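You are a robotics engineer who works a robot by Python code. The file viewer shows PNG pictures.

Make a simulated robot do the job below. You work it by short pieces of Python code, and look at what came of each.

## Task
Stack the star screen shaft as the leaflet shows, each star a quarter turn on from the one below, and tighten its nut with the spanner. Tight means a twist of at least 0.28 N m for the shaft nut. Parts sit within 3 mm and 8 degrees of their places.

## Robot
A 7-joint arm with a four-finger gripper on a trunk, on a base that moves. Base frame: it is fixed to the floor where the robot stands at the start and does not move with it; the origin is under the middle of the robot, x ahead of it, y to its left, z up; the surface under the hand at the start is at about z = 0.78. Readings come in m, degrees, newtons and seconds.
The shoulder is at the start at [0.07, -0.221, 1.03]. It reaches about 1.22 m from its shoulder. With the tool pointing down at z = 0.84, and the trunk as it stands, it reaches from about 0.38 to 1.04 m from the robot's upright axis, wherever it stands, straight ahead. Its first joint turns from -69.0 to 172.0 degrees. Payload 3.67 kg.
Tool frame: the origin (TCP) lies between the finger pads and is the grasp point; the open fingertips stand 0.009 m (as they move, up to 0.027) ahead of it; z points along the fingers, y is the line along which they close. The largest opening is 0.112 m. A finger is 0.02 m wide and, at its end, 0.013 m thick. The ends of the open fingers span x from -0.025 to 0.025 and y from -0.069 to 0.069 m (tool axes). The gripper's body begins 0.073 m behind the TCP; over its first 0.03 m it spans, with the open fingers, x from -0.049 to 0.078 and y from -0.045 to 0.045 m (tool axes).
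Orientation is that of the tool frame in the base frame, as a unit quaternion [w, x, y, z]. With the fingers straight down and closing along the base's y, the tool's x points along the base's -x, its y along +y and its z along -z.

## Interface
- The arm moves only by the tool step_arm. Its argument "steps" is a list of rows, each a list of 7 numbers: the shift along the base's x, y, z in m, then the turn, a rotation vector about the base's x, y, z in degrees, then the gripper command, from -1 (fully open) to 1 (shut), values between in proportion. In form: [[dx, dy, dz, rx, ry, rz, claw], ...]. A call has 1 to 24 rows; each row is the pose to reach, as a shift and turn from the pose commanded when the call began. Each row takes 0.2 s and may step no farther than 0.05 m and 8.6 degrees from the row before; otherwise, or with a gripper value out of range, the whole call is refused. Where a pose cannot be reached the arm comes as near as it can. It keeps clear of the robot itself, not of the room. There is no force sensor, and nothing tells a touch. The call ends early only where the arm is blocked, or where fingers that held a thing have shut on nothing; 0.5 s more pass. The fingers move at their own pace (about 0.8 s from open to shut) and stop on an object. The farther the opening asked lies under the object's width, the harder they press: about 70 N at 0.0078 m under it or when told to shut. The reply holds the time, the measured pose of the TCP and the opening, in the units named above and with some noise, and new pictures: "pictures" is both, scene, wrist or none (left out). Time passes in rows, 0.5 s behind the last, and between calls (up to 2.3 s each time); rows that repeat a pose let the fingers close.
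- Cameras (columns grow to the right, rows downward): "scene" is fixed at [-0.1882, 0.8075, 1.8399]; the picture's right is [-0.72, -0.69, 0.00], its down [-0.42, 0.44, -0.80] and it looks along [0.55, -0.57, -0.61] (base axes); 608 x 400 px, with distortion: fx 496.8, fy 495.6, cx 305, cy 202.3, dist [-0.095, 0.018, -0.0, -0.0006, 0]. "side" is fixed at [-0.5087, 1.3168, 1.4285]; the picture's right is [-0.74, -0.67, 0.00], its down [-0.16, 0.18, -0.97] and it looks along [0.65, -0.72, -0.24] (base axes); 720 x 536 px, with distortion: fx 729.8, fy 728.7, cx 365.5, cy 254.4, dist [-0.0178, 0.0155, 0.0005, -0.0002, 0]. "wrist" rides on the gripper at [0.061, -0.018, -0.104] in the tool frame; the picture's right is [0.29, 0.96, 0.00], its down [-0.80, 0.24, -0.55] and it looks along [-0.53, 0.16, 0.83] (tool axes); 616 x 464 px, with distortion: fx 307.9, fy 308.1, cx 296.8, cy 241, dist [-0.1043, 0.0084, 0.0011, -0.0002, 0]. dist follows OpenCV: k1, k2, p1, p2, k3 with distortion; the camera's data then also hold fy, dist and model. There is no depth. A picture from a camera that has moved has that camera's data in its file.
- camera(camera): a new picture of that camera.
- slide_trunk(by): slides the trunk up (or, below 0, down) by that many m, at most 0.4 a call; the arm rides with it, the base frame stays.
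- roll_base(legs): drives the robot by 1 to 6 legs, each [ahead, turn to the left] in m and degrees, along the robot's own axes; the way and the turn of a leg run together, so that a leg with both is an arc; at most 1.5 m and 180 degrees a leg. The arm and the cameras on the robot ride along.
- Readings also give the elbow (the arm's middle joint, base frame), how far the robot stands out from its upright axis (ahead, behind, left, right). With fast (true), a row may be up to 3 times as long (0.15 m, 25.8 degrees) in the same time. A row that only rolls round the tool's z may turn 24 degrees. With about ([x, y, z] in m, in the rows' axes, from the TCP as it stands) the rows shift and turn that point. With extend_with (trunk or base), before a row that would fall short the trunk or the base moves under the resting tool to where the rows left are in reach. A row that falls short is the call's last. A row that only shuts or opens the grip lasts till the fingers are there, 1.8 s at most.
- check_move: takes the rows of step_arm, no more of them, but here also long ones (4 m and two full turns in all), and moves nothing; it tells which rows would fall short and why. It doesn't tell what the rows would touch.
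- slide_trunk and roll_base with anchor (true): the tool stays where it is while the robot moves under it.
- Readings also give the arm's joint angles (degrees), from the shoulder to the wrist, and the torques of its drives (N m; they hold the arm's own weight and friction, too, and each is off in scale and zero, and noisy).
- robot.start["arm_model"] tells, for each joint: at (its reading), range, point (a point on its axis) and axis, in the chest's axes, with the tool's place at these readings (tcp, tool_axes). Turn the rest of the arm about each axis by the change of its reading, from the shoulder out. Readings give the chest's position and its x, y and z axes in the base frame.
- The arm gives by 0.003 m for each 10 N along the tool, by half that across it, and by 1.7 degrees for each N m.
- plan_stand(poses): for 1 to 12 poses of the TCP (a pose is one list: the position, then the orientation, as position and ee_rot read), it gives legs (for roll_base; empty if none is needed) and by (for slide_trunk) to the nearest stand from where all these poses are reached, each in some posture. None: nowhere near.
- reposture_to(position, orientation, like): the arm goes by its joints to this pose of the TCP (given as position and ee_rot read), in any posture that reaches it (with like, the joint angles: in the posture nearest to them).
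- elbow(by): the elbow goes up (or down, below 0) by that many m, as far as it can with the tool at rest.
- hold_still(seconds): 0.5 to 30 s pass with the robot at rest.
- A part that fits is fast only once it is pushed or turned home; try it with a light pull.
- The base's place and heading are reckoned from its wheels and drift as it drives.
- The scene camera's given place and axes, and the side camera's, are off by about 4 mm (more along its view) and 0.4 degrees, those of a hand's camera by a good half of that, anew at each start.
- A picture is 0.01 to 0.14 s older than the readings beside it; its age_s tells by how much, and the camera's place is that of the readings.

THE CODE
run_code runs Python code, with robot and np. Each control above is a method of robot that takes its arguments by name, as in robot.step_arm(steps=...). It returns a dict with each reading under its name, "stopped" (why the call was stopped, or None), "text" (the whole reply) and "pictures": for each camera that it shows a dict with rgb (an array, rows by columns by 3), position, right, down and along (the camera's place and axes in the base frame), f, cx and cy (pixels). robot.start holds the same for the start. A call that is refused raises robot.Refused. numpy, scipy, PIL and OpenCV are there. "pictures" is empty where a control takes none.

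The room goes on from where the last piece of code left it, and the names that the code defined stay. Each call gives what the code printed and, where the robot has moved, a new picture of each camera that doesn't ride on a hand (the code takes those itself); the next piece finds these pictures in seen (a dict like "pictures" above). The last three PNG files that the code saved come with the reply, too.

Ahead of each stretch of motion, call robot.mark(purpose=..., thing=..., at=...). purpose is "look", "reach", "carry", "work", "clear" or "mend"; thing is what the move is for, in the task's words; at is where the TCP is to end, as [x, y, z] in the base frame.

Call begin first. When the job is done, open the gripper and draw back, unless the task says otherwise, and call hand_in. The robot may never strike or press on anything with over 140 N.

Request:
begin()

```text
The code runs in /workdir/runs/start0.
clock: 0.0
position: [0.6335, -0.054, 1.3036]
ee_rot: [0.0, 0.001, 1.0, -0.001]
gripper_width: 0.1121
joint angles: [139.3, 28.7, 78.4, 88.2, 132.7, 104.2, -119.4]
joint torques: [31.11, -5.14, 10.42, -10.76, 0.3, -0.26, 0.26]
elbow: [0.3853, -0.4416, 1.3842]
trunk travel left (down, up): [-0.478, 0.362]
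robot x, y, heading: [-0.0018, 0.0036, 0.2]
stands out: [0.694, 0.28, 0.3, 0.529]
chest position: [0.001, -0.0004, 1.031]
chest axes: [[1.0, 0.0, -0.0002], [0.0, 1.0, 0.0003], [0.0002, -0.0003, 1.0]]
at 0 s; pictures: scene, side
```

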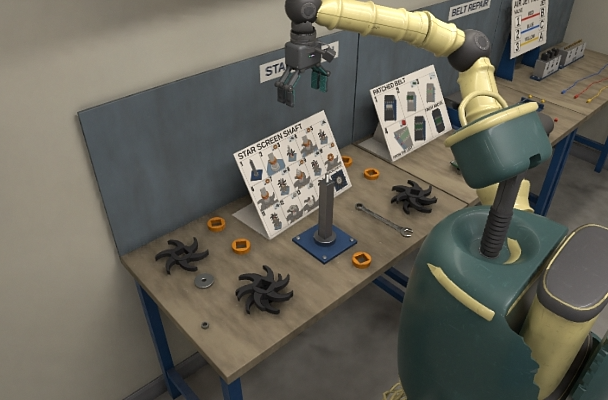

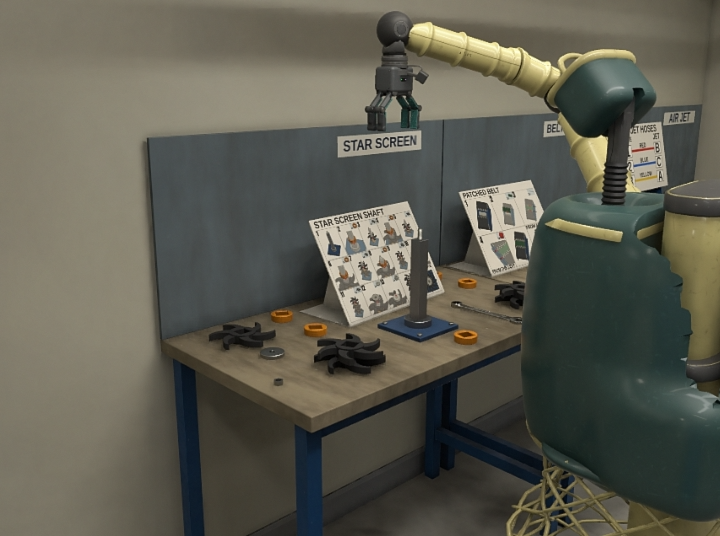

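```python
from PIL import Image
import cv2, json
print({k:v for k,v in robot.start.items() if k!='pictures'})
P={}
for c in ['scene','side','wrist']:
    r=robot.camera(camera=c)
    P[c]=r['pictures'][c]
    print({k:v for k,v in P[c].items() if k!='rgb'})
    Image.fromarray(P[c]['rgb']).save(f'{c}0.png')
def crop(p,box,s,name):
    im=Image.fromarray(p['rgb'] if isinstance(p,dict) else p).crop(box)
    im=im.resize((int(im.width*s),int(im.height*s)),Image.BICUBIC); im.save(name)
crop(P['scene'],(130,90,470,350),4,'a.png')
crop(P['side'],(190,190,550,400),4,'b.png')
crop(P['wrist'],(0,0,616,464),2,'c.png')
```

```text
{'stopped': None, 'text': 'clock: 0.0\nposition: [0.6335, -0.054, 1.3036]\nee_rot: [0.0, 0.001, 1.0, -0.001]\ngripper_width: 0.1121\njoint angles: [139.3, 28.7, 78.4, 88.2, 132.7, 104.2, -119.4]\njoint torques: [31.11, -5.14, 10.42, -10.76, 0.3, -0.26, 0.26]\nelbow: [0.3853, -0.4416, 1.3842]\ntrunk travel left (down, up): [-0.478, 0.362]\nrobot x, y, heading: [-0.0018, 0.0036, 0.2]\nstands out: [0.694, 0.28, 0.3, 0.529]\nchest position: [0.001, -0.0004, 1.031]\nchest axes: [[1.0, 0.0, -0.0002], [0.0, 1.0, 0.0003], [0.0002, -0.0003, 1.0]]', 'clock': 0.0, 'position': [0.6335, -0.054, 1.3036], 'ee_rot': [0.0, 0.001, 1.0, -0.001], 'gripper_width': 0.1121, 'joint angles': [139.3, 28.7, 78.4, 88.2, 132.7, 104.2, -119.4], 'joint torques': [31.11, -5.14, 10.42, -10.76, 0.3, -0.26, 0.26], 'elbow': [0.3853, -0.4416, 1.3842], 'trunk travel left (down, up)': [-0.478, 0.362], 'robot x, y, heading': [-0.0018, 0.0036, 0.2], 'stands out': [0.694, 0.28, 0.3, 0.529], 'chest position': [0.001, -0.0004, 1.031], 'chest axes': [[1.0, 0.0, -0.0002], [0.0, 1.0, 0.0003], [0.0002, -0.0003, 1.0]], 'arm_model': {'at': [139.26, 28.69, 78.39, 88.22, 132.67, 104.19, -119.44], 'range':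 [[-66.0, 170.0], [-23.0, 147.0], [-147.0, 147.0], [2.0, 144.0], [-164.0, 164.0], [-115.0, 115.0], [-172.0, 172.0]], 'point': [[0.0698, -0.1358, 0.0001], [0.0698, -0.2211, 0.0002], [0.1591, -0.296, 0.1039], [0.3843, -0.4392, 0.3542], [0.4779, -0.3281, 0.4159], [0.6336, -0.0526, 0.4959], [0.6336, -0.0526, 0.4409]], 'axis': [[0.0, -1.0, 0.0003], [0.7578, -0.0002, -0.6525], [0.5724, -0.4798, 0.6649], [-0.6793, 0.1768, 0.7123], [0.4769, 0.844, 0.2453], [-0.8705, 0.4921, -0.0008], [0.0008, -0.0003, -1.0]], 'slides': [False, False, False, False, False, False, False], 'tcp': [0.6337, -0.0527, 0.2744], 'tool_axes': [[-1.0, 0.0007, -0.0008], [0.0007, 1.0, -0.0003], [0.0008, -0.0003, -1.0]]}}
{'position': array([-0.1882,  0.8075,  1.8399]), 'right': array([-0.7209, -0.6931,  0.    ]), 'down': array([-0.4201,  0.437 , -0.7953]), 'along': array([ 0.5512, -0.5733, -0.6062]), 'f': 496.8, 'cx': 305.0, 'cy': 202.3, 'fy': 495.6, 'dist': array([-0.095 ,  0.018 , -0.    , -0.0006,  0.    ]), 'model': 'radial', 'age_s': 0.124}
{'position': array([-0.5087,  1.3168,  1.4285]), 'right': array([-0.7412, -0.6712,  0.    ]), 'down': array([-0.1606,  0.1773, -0.971 ]), 'along': array([ 0.6518, -0.7197, -0.2392]), 'f': 729.8, 'cx': 365.5, 'cy': 254.4, 'fy': 728.7, 'dist': array([-0.0178,  0.0155,  0.0005, -0.0002,  0.    ]), 'model': 'radial', 'age_s': 0.113}
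{'position': array([ 0.5755, -0.0709,  1.4087]), 'right': array([-2.871e-01,  9.579e-01,  5.000e-04]), 'down': array([0.7982, 0.2389, 0.553 ]), 'along': array([ 0.5295,  0.1591, -0.8332]), 'f': 307.9, 'cx': 296.8, 'cy': 241.0, 'fy': 308.1, 'dist': array([-0.1043,  0.0084,  0.0011, -0.0002,  0.    ]), 'model': 'radial', 'age_s': 0.115}
at 0 s; pictures: a.png, b.png, c.png
```

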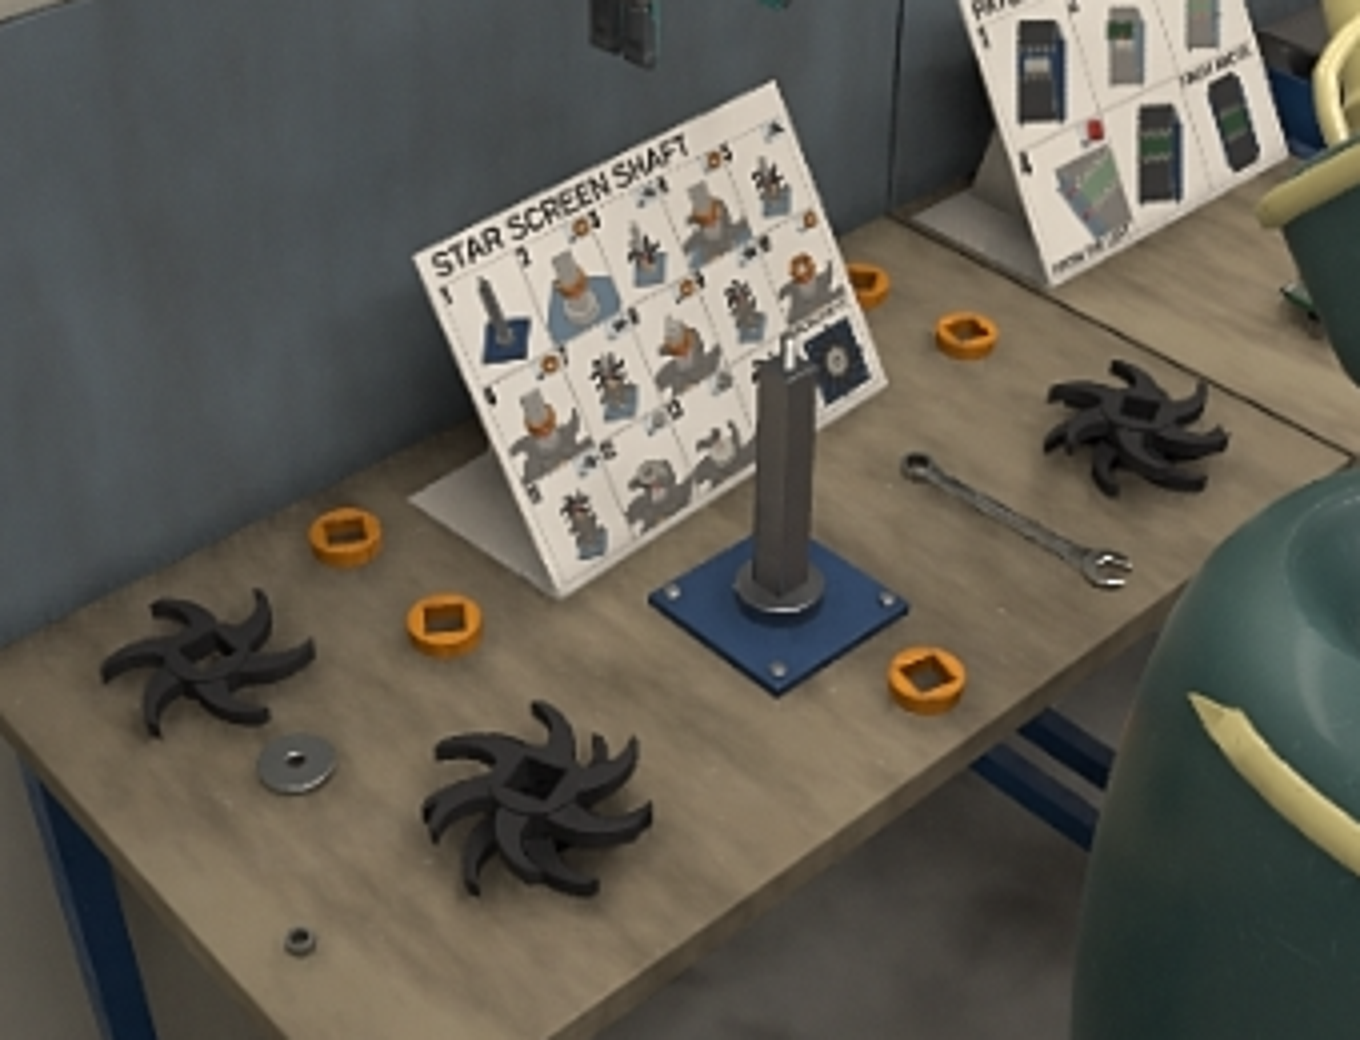

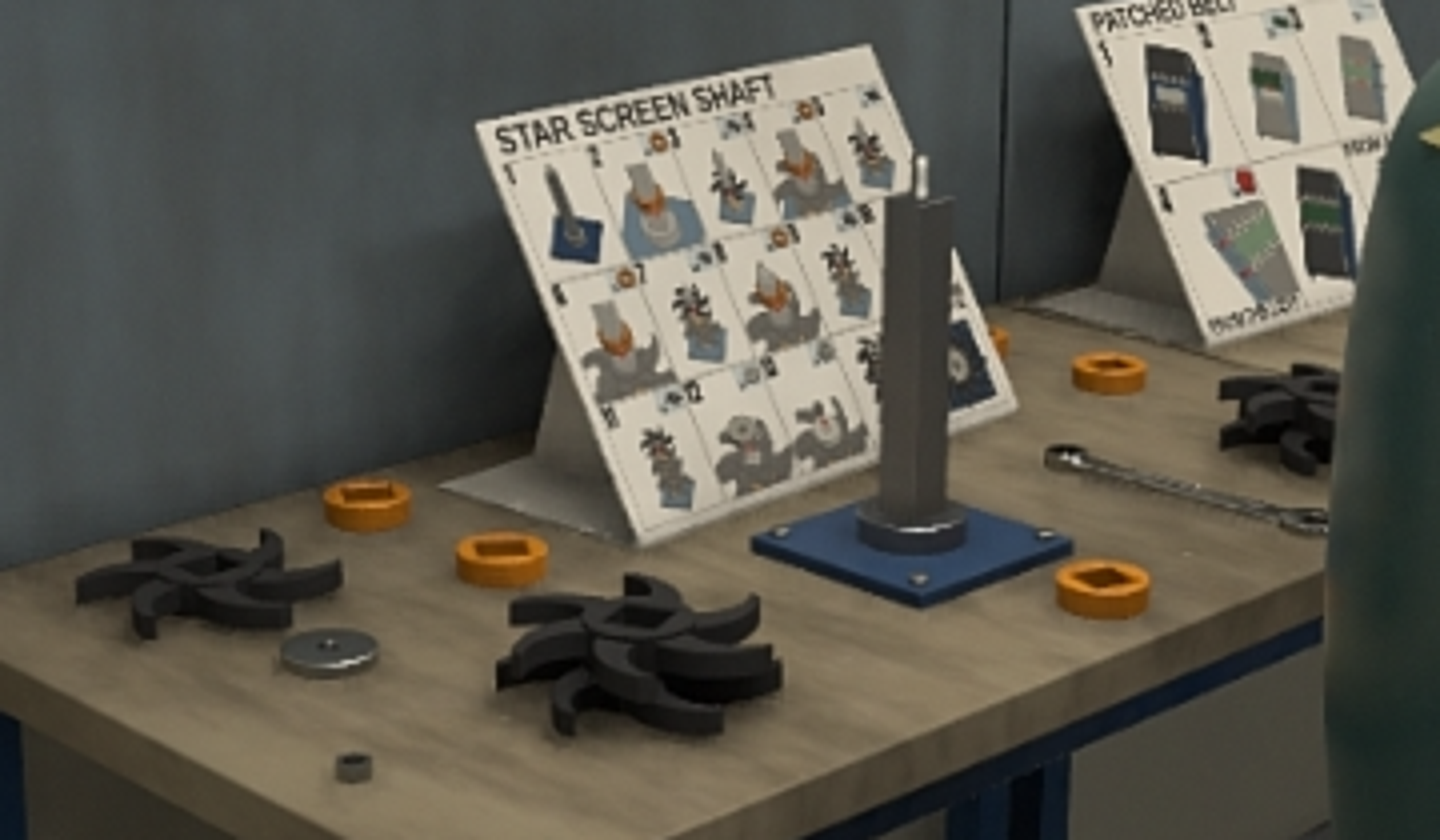

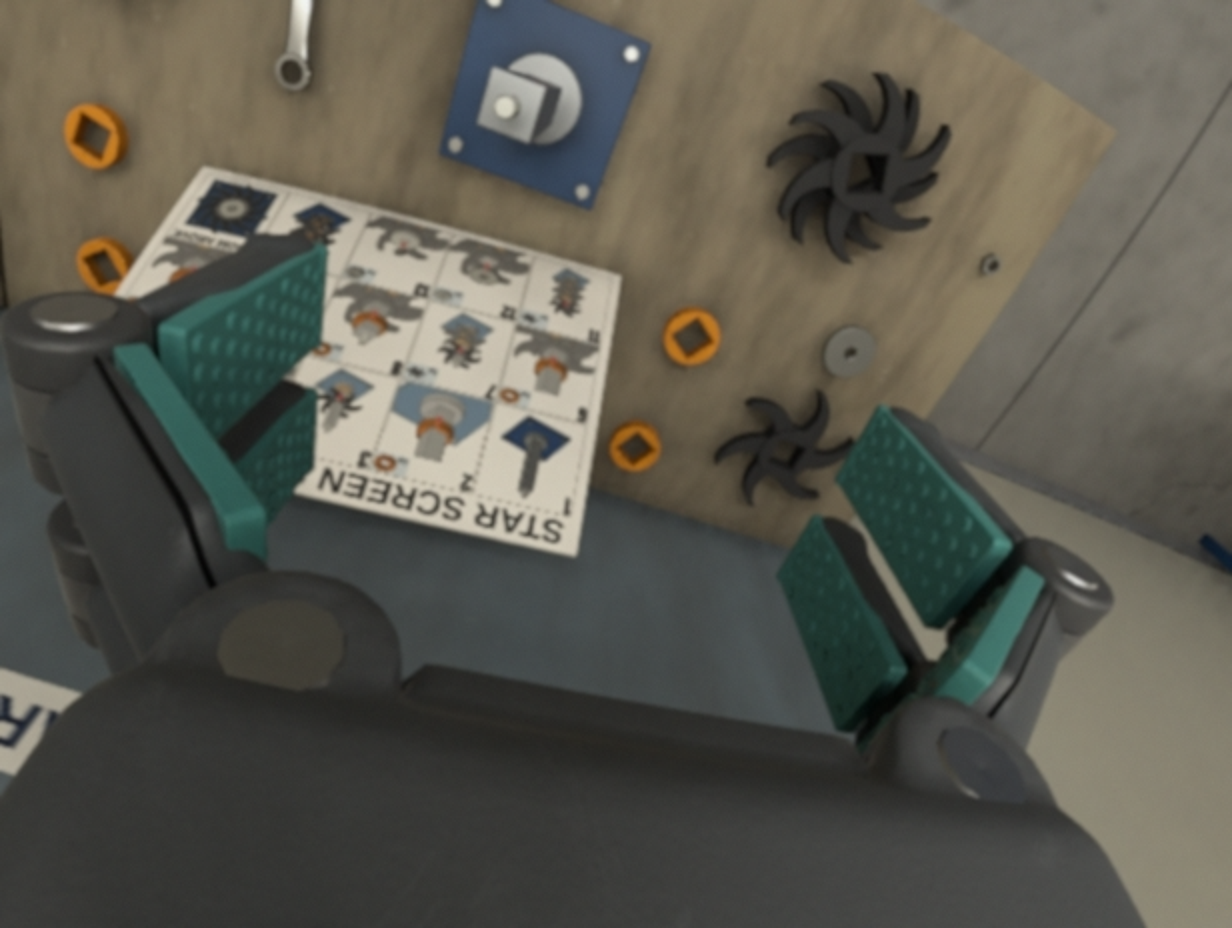

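```python
from scipy.spatial.transform import Rotation as Rot
from scipy.optimize import least_squares
def K(p): return np.array([[p['f'],0,p['cx']],[0,p['fy'],p['cy']],[0,0,1.]])
def Rc(p):
    R=np.array([p['right'],p['down'],p['along']],float)
    u,s,vt=np.linalg.svd(R); return u@vt
def proj(p,X):
    X=np.asarray(X,float); sh=X.shape[:-1]
    c=(X.reshape(-1,3)-p['position'])@Rc(p).T
    x=c[:,0]/c[:,2]; y=c[:,1]/c[:,2]
    k1,k2,p1,p2,k3=p['dist']; r2=x*x+y*y
    d=1+k1*r2+k2*r2**2+k3*r2**3
    xd=x*d+2*p1*x*y+p2*(r2+2*x*x); yd=y*d+p1*(r2+2*y*y)+2*p2*x*y
    return np.stack([p['f']*xd+p['cx'],p['fy']*yd+p['cy']],-1).reshape(sh+(2,))
def ray(p,uv):
    uv=np.asarray(uv,float).reshape(-1,1,2)
    n=cv2.undistortPointsIter(uv,K(p),np.array(p['dist']),None,None,(3,100,1e-9)).reshape(-1,2)
    d=np.c_[n,np.ones(len(n))]@Rc(p)
    return d/np.linalg.norm(d,axis=1,keepdims=True)
def onz(p,uv,z):
    d=ray(p,uv); t=(z-p['position'][2])/d[:,2]
    return (p['position']+d*t[:,None]).squeeze()
def tri(*obs):
    A=np.zeros((3,3));b=np.zeros(3)
    for p,uv in obs:
        d=ray(p,uv)[0];M=np.eye(3)-np.outer(d,d);A+=M;b+=M@p['position']
    X=np.linalg.solve(A,b)
    return X,[np.round(proj(p,X)-uv,2) for p,uv in obs]
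def snap(c,n=4):
    ps=[robot.camera(camera=c)['pictures'][c] for i in range(n)]
    p=dict(ps[0]); p['f32']=np.mean([q['rgb'].astype(np.float32) for q in ps],0); p['rgb']=np.clip(p['f32']+.5,0,255).astype(np.uint8)
    for k in ['position','right','down','along']: p[k]=np.mean([q[k] for q in ps],0)
    return p
def ortho(p,x0,x1,y0,y1,z,res=0.001,gain=1.0):
    # up = +x, right = -y
    xs=np.arange(x1,x0,-res); ys=np.arange(y1,y0,-res)
    X,Y=np.meshgrid(xs,ys,indexing='ij')
    uv=proj(p,np.stack([X,Y,np.full_like(X,z)],-1)).astype(np.float32)
    return np.clip(cv2.remap(p['rgb'].astype(np.float32),uv[...,0],uv[...,1],cv2.INTER_CUBIC)*gain,0,255).astype(np.uint8)
import time
t=time.time()
P0={c:snap(c,6) for c in ['scene','side','wrist']}
print(time.time()-t, robot.camera(camera='wrist')['text'])
def rect(p,q,w=1300,h=1000):
    H=cv2.getPerspectiveTransform(np.float32(q),np.float32([[0,0],[w,0],[w,h],[0,h]]))
    return cv2.warpPerspective(p['rgb'],H,(w,h),flags=cv2.INTER_LANCZOS4)
Image.fromarray(rect(P0['scene'],[[130+413/4-.5,90+256/4-.5],[130+775/4-.5,90+80/4-.5],[130+888/4-.5,90+384/4-.5],[130+562/4-.5,90+597/4-.5]])).save('a.png')
Image.fromarray(rect(P0['side'],[[190+476/4-.5,190+123/4-.5],[190+870/4-.5,190+44/4-.5],[190+1018/4-.5,190+406/4-.5],[190+642/4-.5,190+544/4-.5]])).save('b.png')
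Image.fromarray(rect(P0['wrist'],[[289,278],[10,215],[102,83],[311,137]])).save('c.png')
```

```text
16.705463886260986 taken
at 0 s; pictures: a.png, b.png, c.png
```

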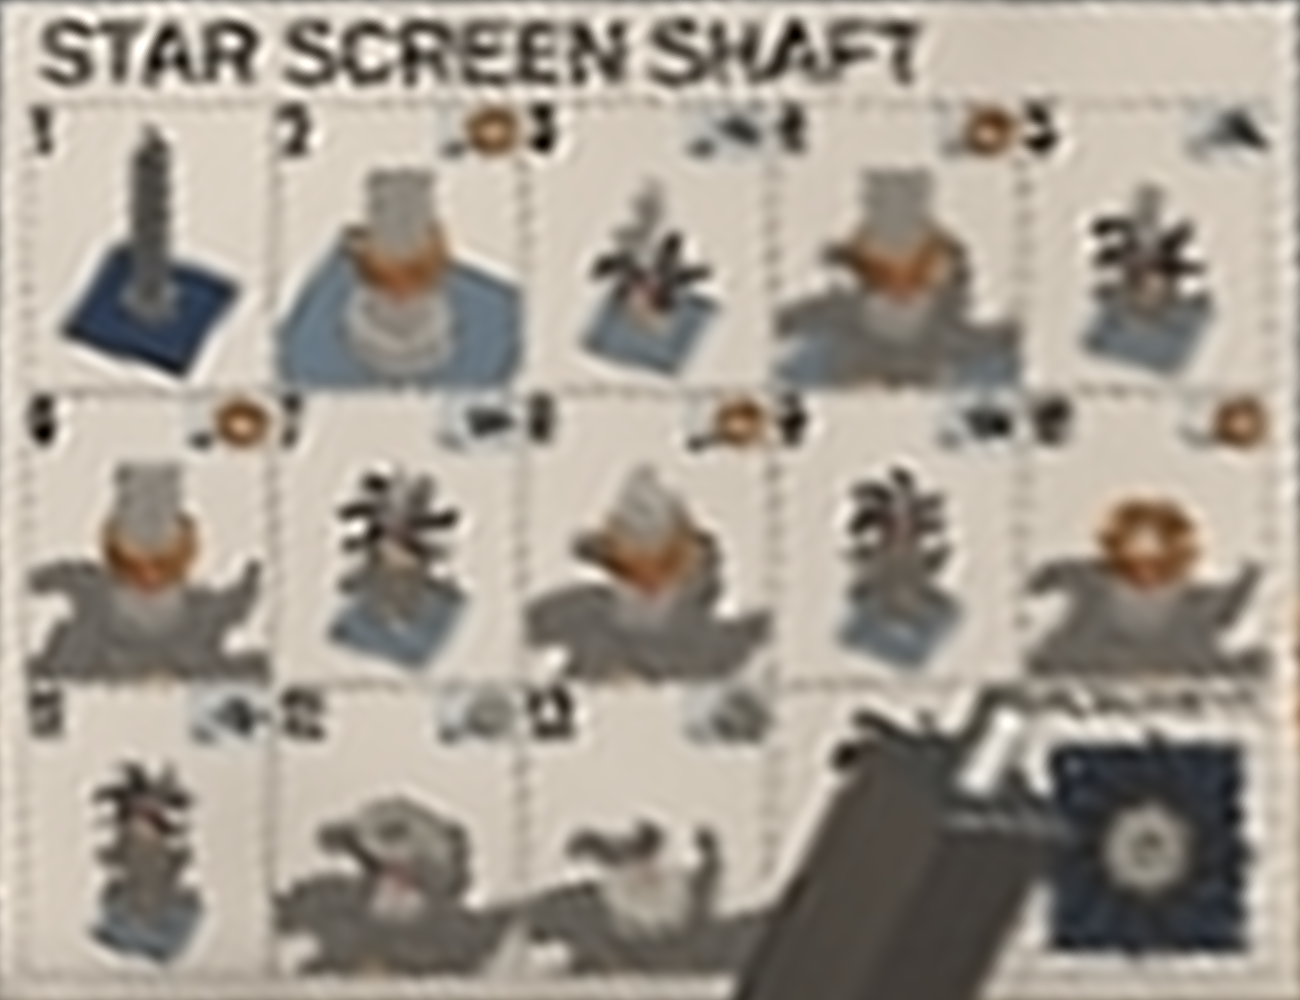

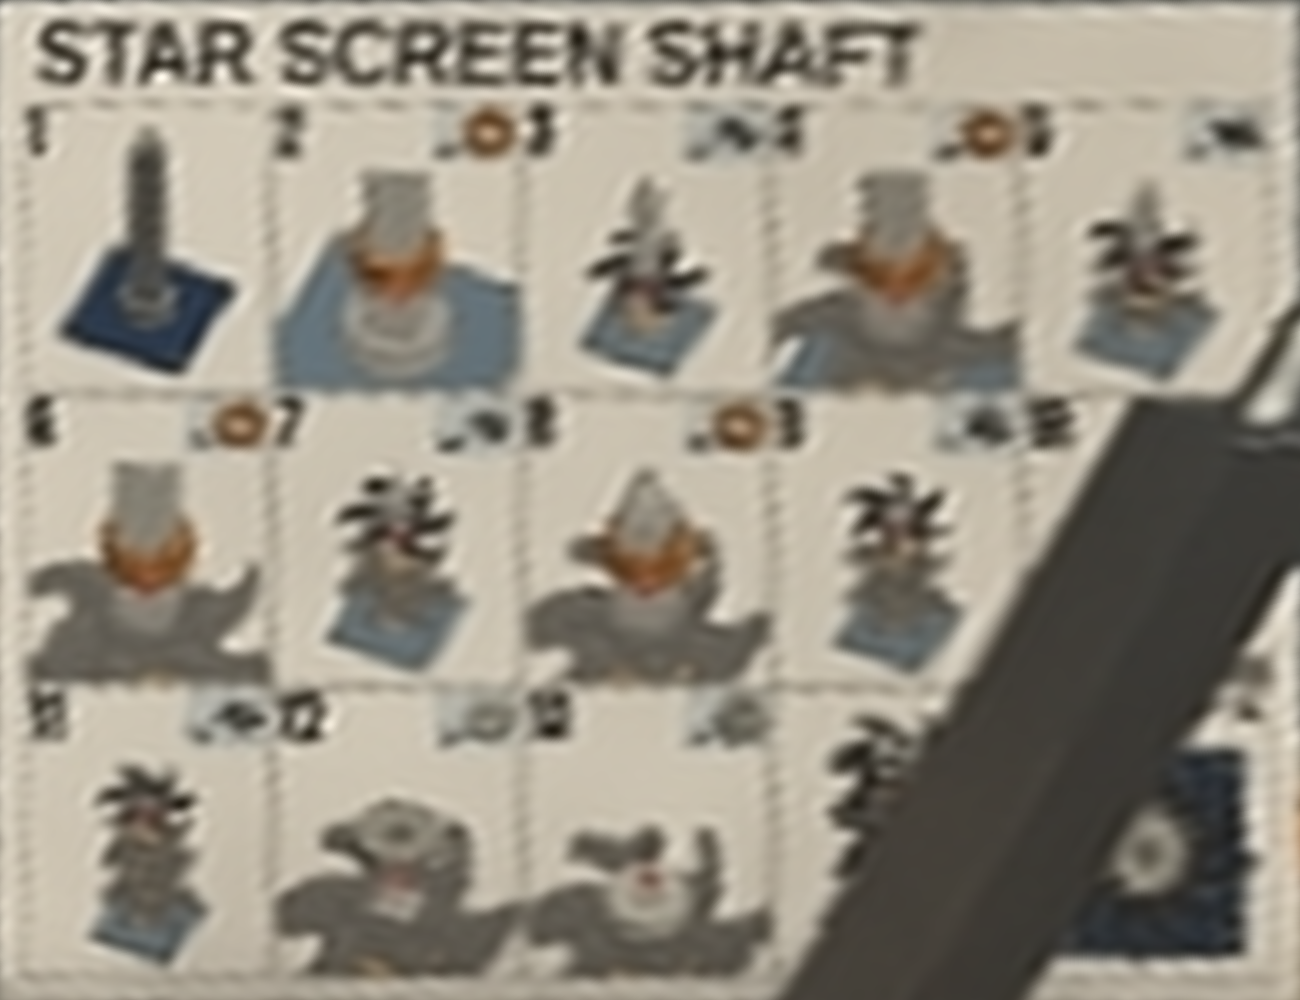

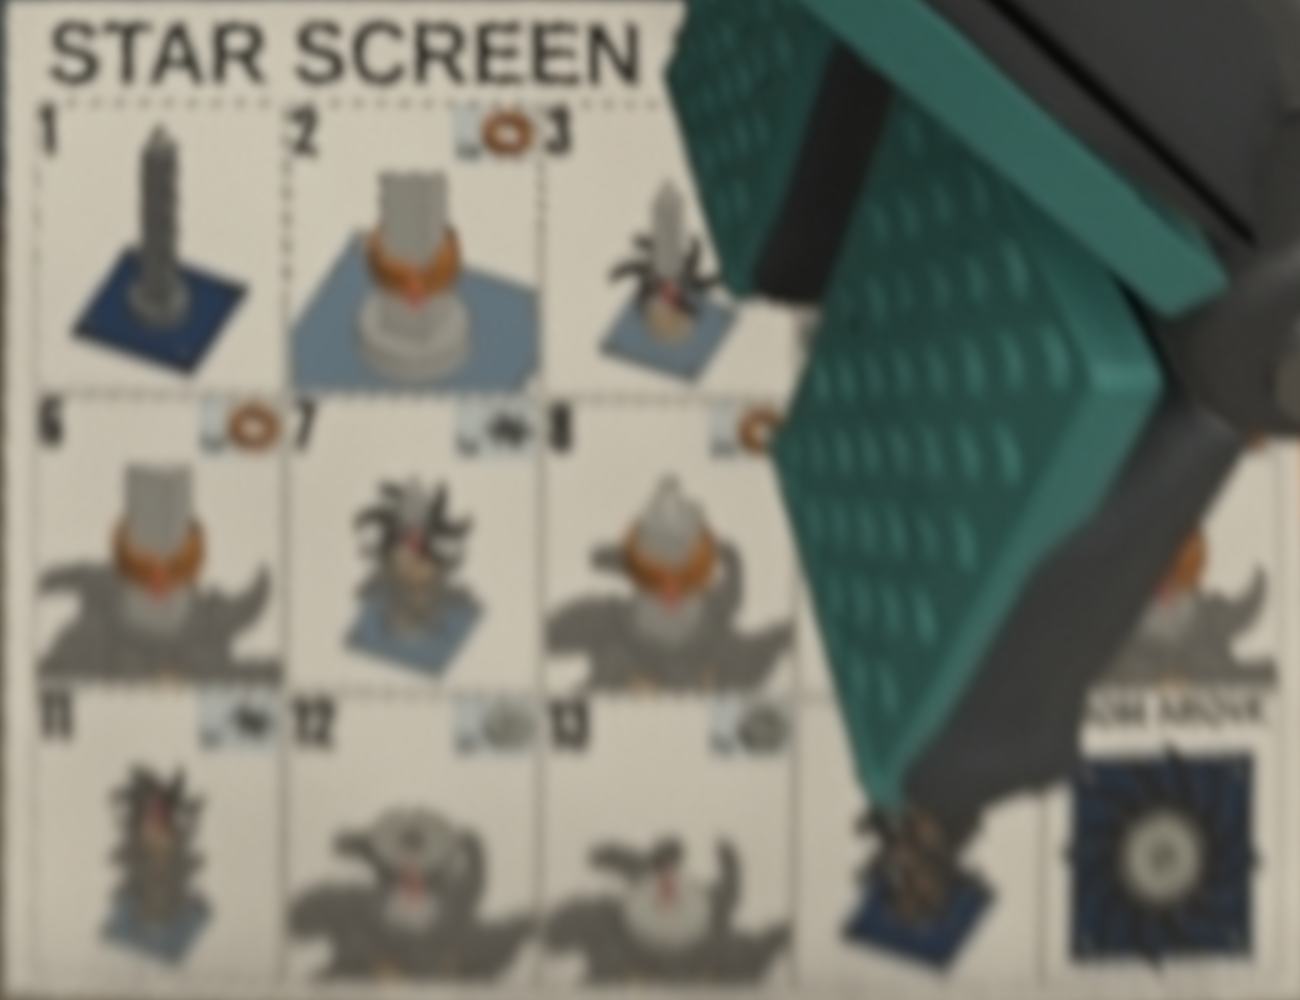

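```python
S,D,W=P0['scene'],P0['side'],P0['wrist']
sc=lambda u,v:(130+u/4-.5,90+v/4-.5)
sd=lambda u,v:(190+u/4-.5,190+v/4-.5)
wr=lambda u,v:(u/2-.5,v/2-.5)
for n,a,b,c in [('stud',(790,338),(922,158),(505,106)),('spA',(345,529),(367,494),(636,447)),('spB',(444,617),(502,547),(692,337)),('spC',(927,671),(1103,576),None),('spD',(967,328),(1109,362),(94,136)),('washer',(296,759),(329,646),(850,352)),('nut',(299,936),(354,761),(990,265)),('star1',(205,650),(208,563),(786,447)),('star2',(535,778),(638,617),(866,172)),('plate',(778,686),(921,596),(650,44)),('plate2',(649,595),(752,539),(592,208)),('ring',(917,463),(1065,454),(292,71)),('leafTL',(413,256),(476,123),(578,556)),('leafBL',(562,597),(642,544),(622,275)),('leafBR',(888,384),(1018,406),(205,167)),('leafTR',(775,80),(870,44),None)]:
    obs=[(S,sc(*a)),(D,sd(*b))]+([(W,wr(*c))] if c else [])
    X,e=tri(*obs); print(n,X.round(4),e)
Image.fromarray(ortho(S,0.35,1.0,-0.6,0.6,0.795,0.0008,1.4)).save('a.png')
Image.fromarray(ortho(W,0.35,1.0,-0.6,0.6,0.795,0.0008,1.4)).save('b.png')
```

```text
stud [ 0.5952 -0.1069  1.0421] [array([ 1.81, -4.13]), array([0.11, 3.76]), array([6.44, 2.72])]
spA [0.9086 0.0866 0.7956] [array([ 1.91, -3.05]), array([0.59, 4.16]), array([3.04, 2.65])]
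spB [0.765  0.1    0.7959] [array([ 2.12, -3.3 ]), array([0.49, 4.24]), array([3.4 , 2.81])]
spC [ 0.4305 -0.0775  0.8218] [array([0.34, 0.05]), array([-0.42, -0.03])]
spD [ 0.7184 -0.5061  0.804 ] [array([ 1.43, -3.65]), array([0.08, 2.15]), array([5.53, 0.6 ])]
washer [0.7309 0.2735 0.7879] [array([ 1.89, -3.18]), array([0.65, 4.65]), array([3.09, 2.68])]
nut [0.597 0.372 0.787] [array([ 2.25, -3.22]), array([0.51, 4.88]), array([3.27, 2.88])]
star1 [0.8607 0.2569 0.8008] [array([ 2.88, -2.78]), array([1.35, 5.53]), array([3.72, 5.08])]
star2 [0.5635 0.1855 0.8248] [array([ 2.13, -3.39]), array([0.91, 4.46]), array([3.77, 3.54])]
plate [ 0.5272 -0.0286  0.7897] [array([ 1.94, -3.23]), array([0.69, 3.25]), array([3.83, 3.23])]
plate2 [ 0.6731 -0.0364  0.7892] [array([ 2.05, -3.34]), array([0.45, 3.55]), array([3.77, 2.74])]
ring [ 0.6285 -0.3233  0.7907] [array([ 2.03, -3.76]), array([0.51, 2.65]), array([5.82, 2.82])]
leafTL [0.8775 0.0125 1.0435] [array([ 1.72, -3.59]), array([-0.32,  4.01]), array([3.79, 1.55])]
leafBL [0.7265 0.0108 0.7846] [array([ 1.75, -3.41]), array([0.55, 3.83]), array([3.44, 2.29])]
leafBR [ 0.7285 -0.4028  0.7877] [array([ 1.58, -4.01]), array([0.27, 2.74]), array([5.49, 1.09])]
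leafTR [ 0.8308 -0.3436  1.0681] [array([0.26, 0.05]), array([-0.3 , -0.05])]
at 0 s; pictures: a.png, b.png
```

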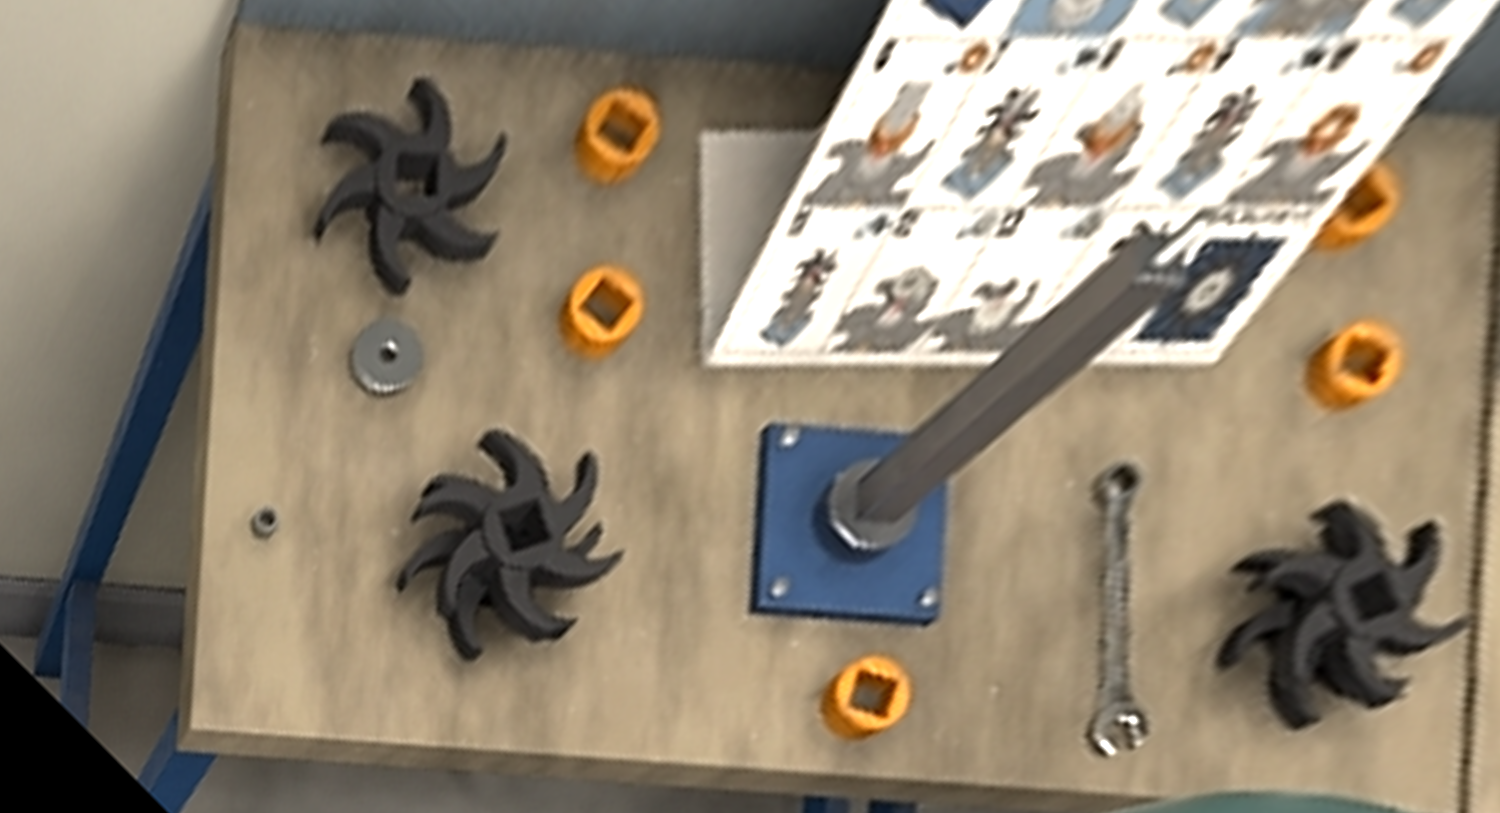

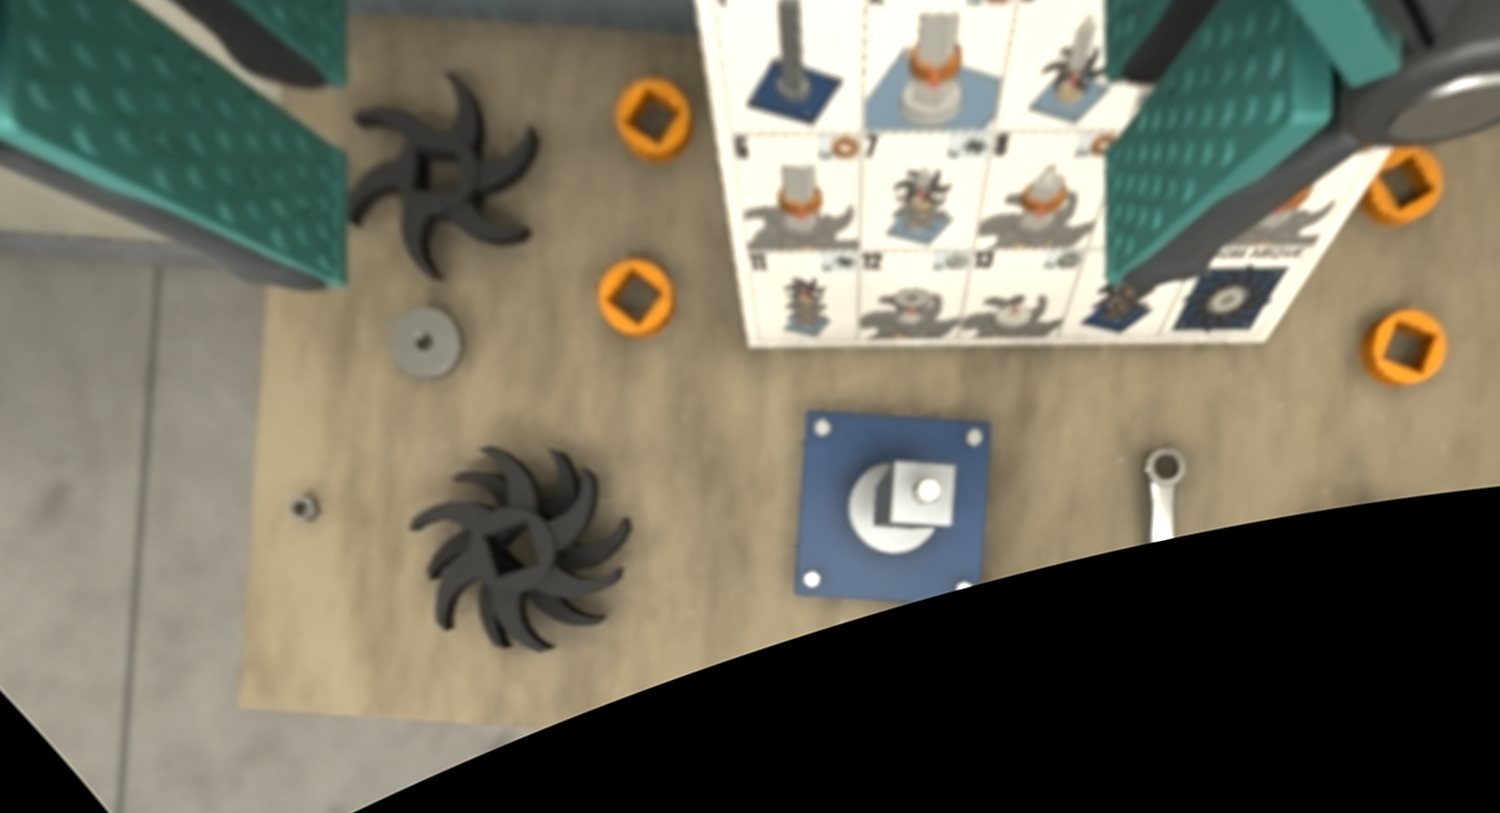

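```python
r=robot.camera(camera='wrist'); print(r.keys())
for i in range(3):
    q=robot.camera(camera='wrist')['pictures']['wrist']; print(q['position'],q['along'],q['right'], np.std(q['rgb'].astype(float)-W['f32']))
pts=[((790,338),(922,158),(505,106)),((345,529),(367,494),(636,447)),((444,617),(502,547),(692,337)),((967,328),(1109,362),(94,136)),((296,759),(329,646),(850,352)),((299,936),(354,761),(990,265)),((535,778),(638,617),(866,172)),((778,686),(921,596),(650,44)),((649,595),(752,539),(592,208)),((917,463),(1065,454),(292,71)),((413,256),(476,123),(578,556)),((562,597),(642,544),(622,275)),((888,384),(1018,406),(205,167))]
def adj(p,d):
    q=dict(p); R=Rot.from_rotvec(d[3:6]).as_matrix(); M=Rc(p)
    q['position']=p['position']+d[:3]
    q['right'],q['down'],q['along']=M@R.T
    return q
def res(x):
    s,d=adj(S,x[:6]),adj(D,x[6:12]); out=[]
    for a,b,c in pts:
        obs=[(s,sc(*a)),(d,sd(*b)),(W,wr(*c))]
        X,_=tri(*obs)
        for p,uv in obs: out+=list((proj(p,X)-uv)/0.4)
    out+=list(x/np.tile([.004]*3+[.007]*3,2))
    return np.array(out)
o=least_squares(res,np.zeros(12),x_scale=0.005); print(o.x[:3],np.degrees(o.x[3:6]),o.x[6:9],np.degrees(o.x[9:]),np.std(o.fun))
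dS,dD=o.x[:6],o.x[6:]
S1,D1=adj(S,dS),adj(D,dD)
for a,b,c in pts: print(tri((S1,sc(*a)),(D1,sd(*b)),(W,wr(*c)))[0].round(4))
def gam(im,g=0.55): return (255*(im/255.)**g).astype(np.uint8)
Image.fromarray(np.hstack([gam(ortho(W,0.46,0.66,0.085,0.285,0.82,0.0003)),gam(ortho(W,0.76,0.96,0.145,0.345,0.80,0.0003))])).save('a.png')
Image.fromarray(ortho(S1,0.35,1.0,-0.68,0.5,0.80,0.0008,1.4)).save('b.png')
im=np.hstack([cv2.resize(gam(D['rgb'][0:140,345:445],.7),None,fx=7,fy=7,interpolation=cv2.INTER_CUBIC),cv2.resize(gam(S['rgb'][0:140,255:355],.7),None,fx=7,fy=7,interpolation=cv2.INTER_CUBIC)]);Image.fromarray(im).save('c.png')
```

```text
dict_keys(['stopped', 'text', 'taken', 'pictures'])
[ 0.5755 -0.0709  1.4087] [ 0.5295  0.1591 -0.8332] [-2.871e-01  9.579e-01  5.000e-04] 0.8388087642298628
[ 0.5755 -0.0709  1.4087] [ 0.5295  0.1591 -0.8332] [-2.871e-01  9.579e-01  5.000e-04] 1.264450692077395
[ 0.5755 -0.0709  1.4087] [ 0.5295  0.1591 -0.8332] [-2.871e-01  9.579e-01  5.000e-04] 2.5666532961622646
[-0.00072437 -0.00256086  0.00400224] [-0.72488454  0.26072838  0.05970833] [-0.00292493 -0.00230643 -0.00209301] [-0.37450579  0.76814961  0.13061007] 0.5961471534132876
[ 0.5942 -0.1138  1.0422]
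[0.9068 0.0788 0.7918]
[0.7627 0.092  0.7933]
[ 0.72   -0.5213  0.8004]
[0.7283 0.2655 0.7847]
[0.5943 0.3637 0.7838]
[0.561  0.1775 0.8233]
[ 0.5245 -0.037   0.7894]
[ 0.6708 -0.0447  0.7877]
[ 0.6273 -0.3341  0.7892]
[0.8771 0.0061 1.0411]
[0.7242 0.0026 0.7826]
[ 0.7291 -0.4157  0.7845]
at 0 s; pictures: a.png, b.png, c.png
```

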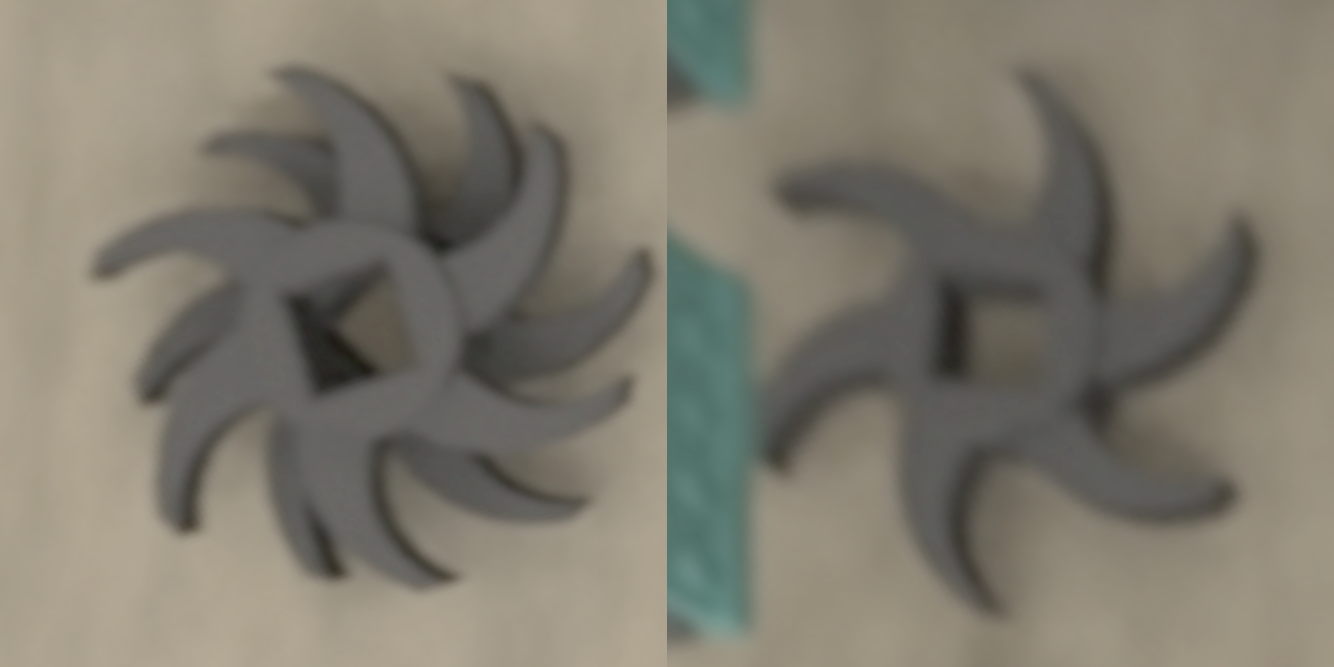

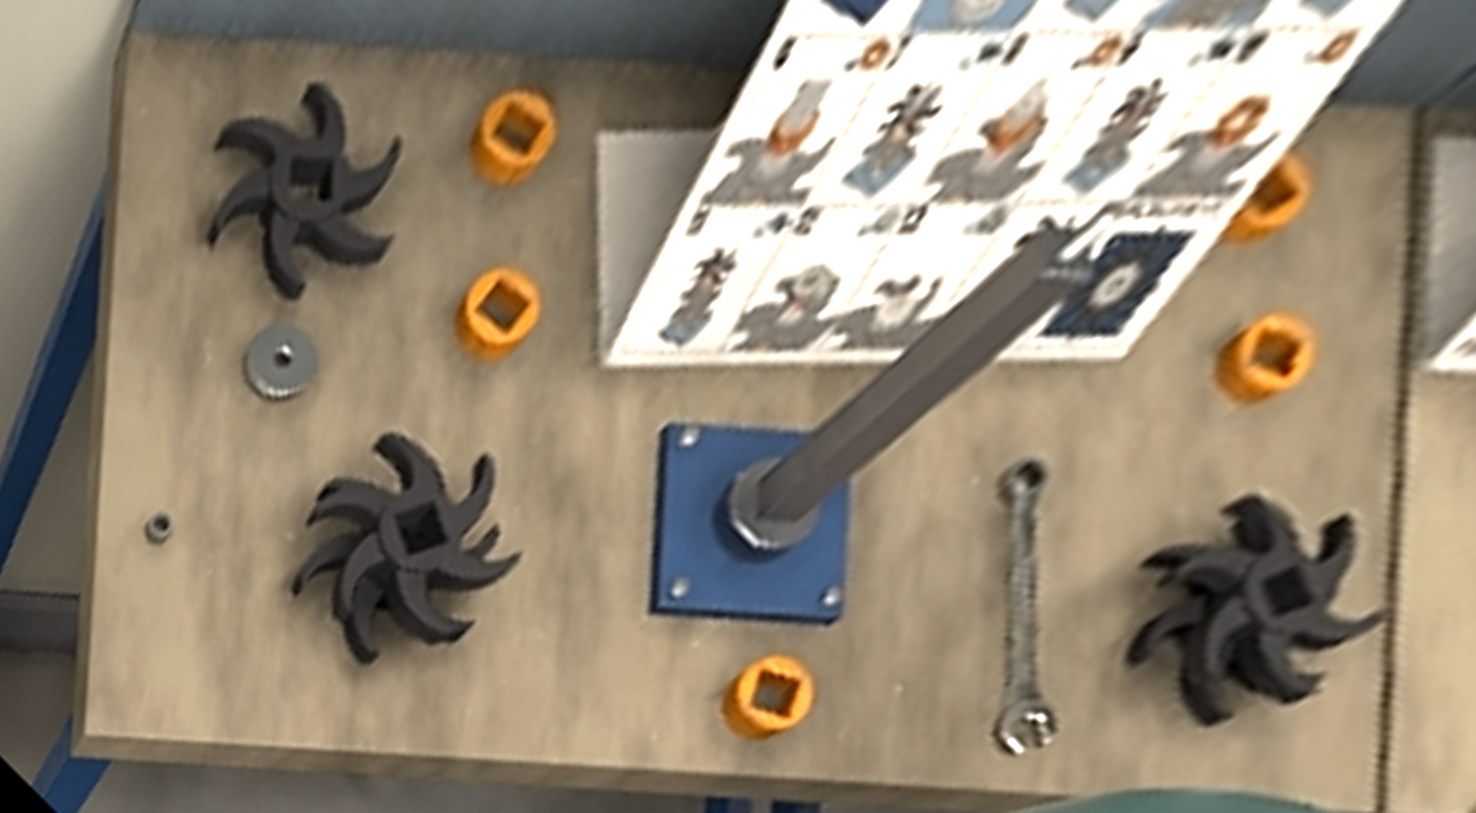

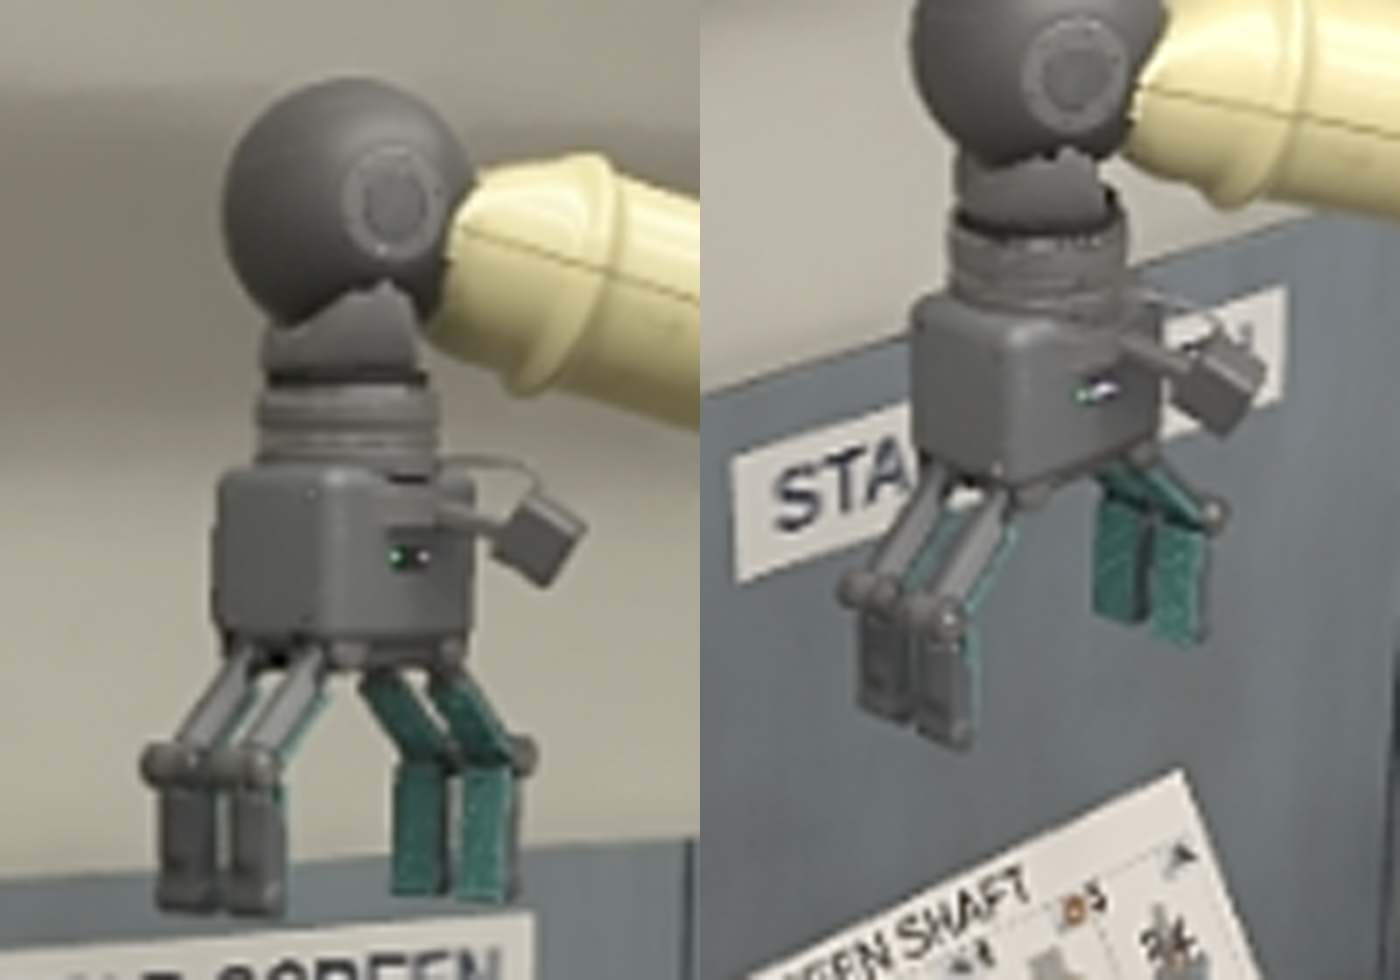

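```python
def q2R(q): return Rot.from_quat([q[1],q[2],q[3],q[0]]).as_matrix()
def R2q(R):
    q=Rot.from_matrix(R).as_quat(); return [q[3],q[0],q[1],q[2]]
st=robot.start
p0=np.array(st['position']);R0=q2R(st['ee_rot'])
def intool(p,pos,R):
    q=dict(p); q['position']=R.T@(p['position']-pos)
    for k in ['right','down','along']: q[k]=R.T@p[k]
    return q
WT=intool(W,p0,R0); print(WT['position'],WT['right'],WT['down'],WT['along'])
def onplane(p,uv,n,c):
    d=ray(p,uv); n=np.array(n,float); t=(c-p['position']@n)/(d@n); return (p['position']+d*t[:,None]).squeeze()
for uv in [(326,245),(322,366),(182,325),(200,445),(316,385),(312,465),(268,522)]: print('L',onplane(WT,wr(*uv),[0,1,0],-.056).round(4))
for uv in [(882,408),(836,480),(1000,560),(925,620),(815,520),(778,575),(890,680),(840,728)]: print('R',onplane(WT,wr(*uv),[0,1,0],.056).round(4))
AM=st['arm_model']; AT=np.array(AM['at']);PT=np.array(AM['point']);AX=np.array(AM['axis']);AX/=np.linalg.norm(AX,axis=1,keepdims=True);RG=np.array(AM['range'])
def fk(q,chest=np.array(st['chest position'])):
    R=np.eye(3);t=np.zeros(3);pts=[];axs=[]
    for i in range(7):
        pts.append(R@PT[i]+t+chest);axs.append(R@AX[i])
        Ri=Rot.from_rotvec(AX[i]*np.radians(q[i]-AT[i])).as_matrix()
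        t=t+R@(PT[i]-Ri@PT[i]);R=R@Ri
    return R@np.array(AM['tcp'])+t+chest,R@np.array(AM['tool_axes']).T,np.array(pts),np.array(axs)
a=fk(np.zeros(7)); print(a)
# overlay gripper box on side/scene
def draw(p,Xs,box,s,g=.7,lines=None):
    im=cv2.resize(gam(p['rgb'][box[1]:box[3],box[0]:box[2]],g),None,fx=s,fy=s,interpolation=cv2.INTER_CUBIC)
    cols=[(255,0,0),(0,255,0),(0,128,255),(255,255,0),(255,0,255),(0,255,255)]
    for i,X in enumerate(Xs):
        uv=(proj(p,X)-box[:2]+.5)*s-.5
        cv2.polylines(im,[np.round(uv*16).astype(np.int32)],False,cols[i%6],1,cv2.LINE_AA,4)
    return im
def rectz(x0,x1,y0,y1,z): return np.array([[x0,y0,z],[x1,y0,z],[x1,y1,z],[x0,y1,z],[x0,y0,z]])
L=[rectz(-.025,.025,-.069,.069,.009),rectz(-.033,.033,-.042,.042,-.08),rectz(-.033,.033,-.042,.042,-.135),rectz(-.049,.078,-.045,.045,-.103)]
L=[l@R0.T+p0 for l in L]
Image.fromarray(np.hstack([draw(D1,L,(345,0,445,140),7),draw(S1,L,(255,0,355,140),7)])).save('c.png')
```

```text
[ 0.05796587 -0.01722613 -0.10506587] [ 0.28901522  0.95732097 -0.00241522] [-0.79772171  0.23938944 -0.55347829] [-0.52917908  0.16182476  0.83287908]
L [ 0.0222 -0.056   0.0062]
L [-0.0033 -0.056   0.0092]
L [ 0.0237 -0.056  -0.0397]
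L [ 0.0055 -0.056  -0.0371]
L [-0.0063 -0.056   0.0065]
L [-0.0263 -0.056   0.0068]
L [-0.0248 -0.056  -0.0157]
R [0.0219 0.056  0.0067]
R [0.0026 0.056  0.0077]
R [ 0.0209  0.056  -0.0402]
R [ 0.0041  0.056  -0.0363]
R [-0.0081  0.056   0.0065]
R [-0.0267  0.056   0.0076]
R [-0.0083  0.056  -0.0389]
R [-0.0245  0.056  -0.0375]
(array([ 0.07104088, -0.22185142, -0.19043681]), array([[-1.00000053e+00, -2.89978758e-05,  2.70340245e-04],
       [-2.88002810e-05,  1.00000028e+00, -1.56388341e-04],
       [-2.70125799e-04, -1.56956174e-04, -1.00000032e+00]]), array([[ 0.0708    , -0.1362    ,  1.0311    ],
       [ 0.07084856, -0.22150004,  1.03106921],
       [ 0.07085369, -0.22158874,  0.87506222],
       [ 0.03429003, -0.22166346,  0.51100939],
       [ 0.07085962, -0.22168217,  0.35747201],
       [ 0.07100687, -0.22172028,  0.0310632 ],
       [ 0.07102903, -0.22177531, -0.02393677]]), array([[ 0.00000000e+00, -9.99999955e-01,  2.99999987e-04],
       [-9.99999985e-01, -4.30265191e-06, -1.75627695e-04],
       [ 1.62198426e-04, -2.35041423e-04, -9.99999959e-01],
       [-1.46562737e-05,  9.99999983e-01, -1.83354316e-04],
       [ 2.28508835e-04, -1.95130846e-04, -9.99999955e-01],
       [ 3.44012721e-05, -9.99999979e-01,  2.00429043e-04],
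       [ 2.70340147e-04, -1.56388284e-04, -9.99999951e-01]]))
at 0 s; pictures: c.png
```

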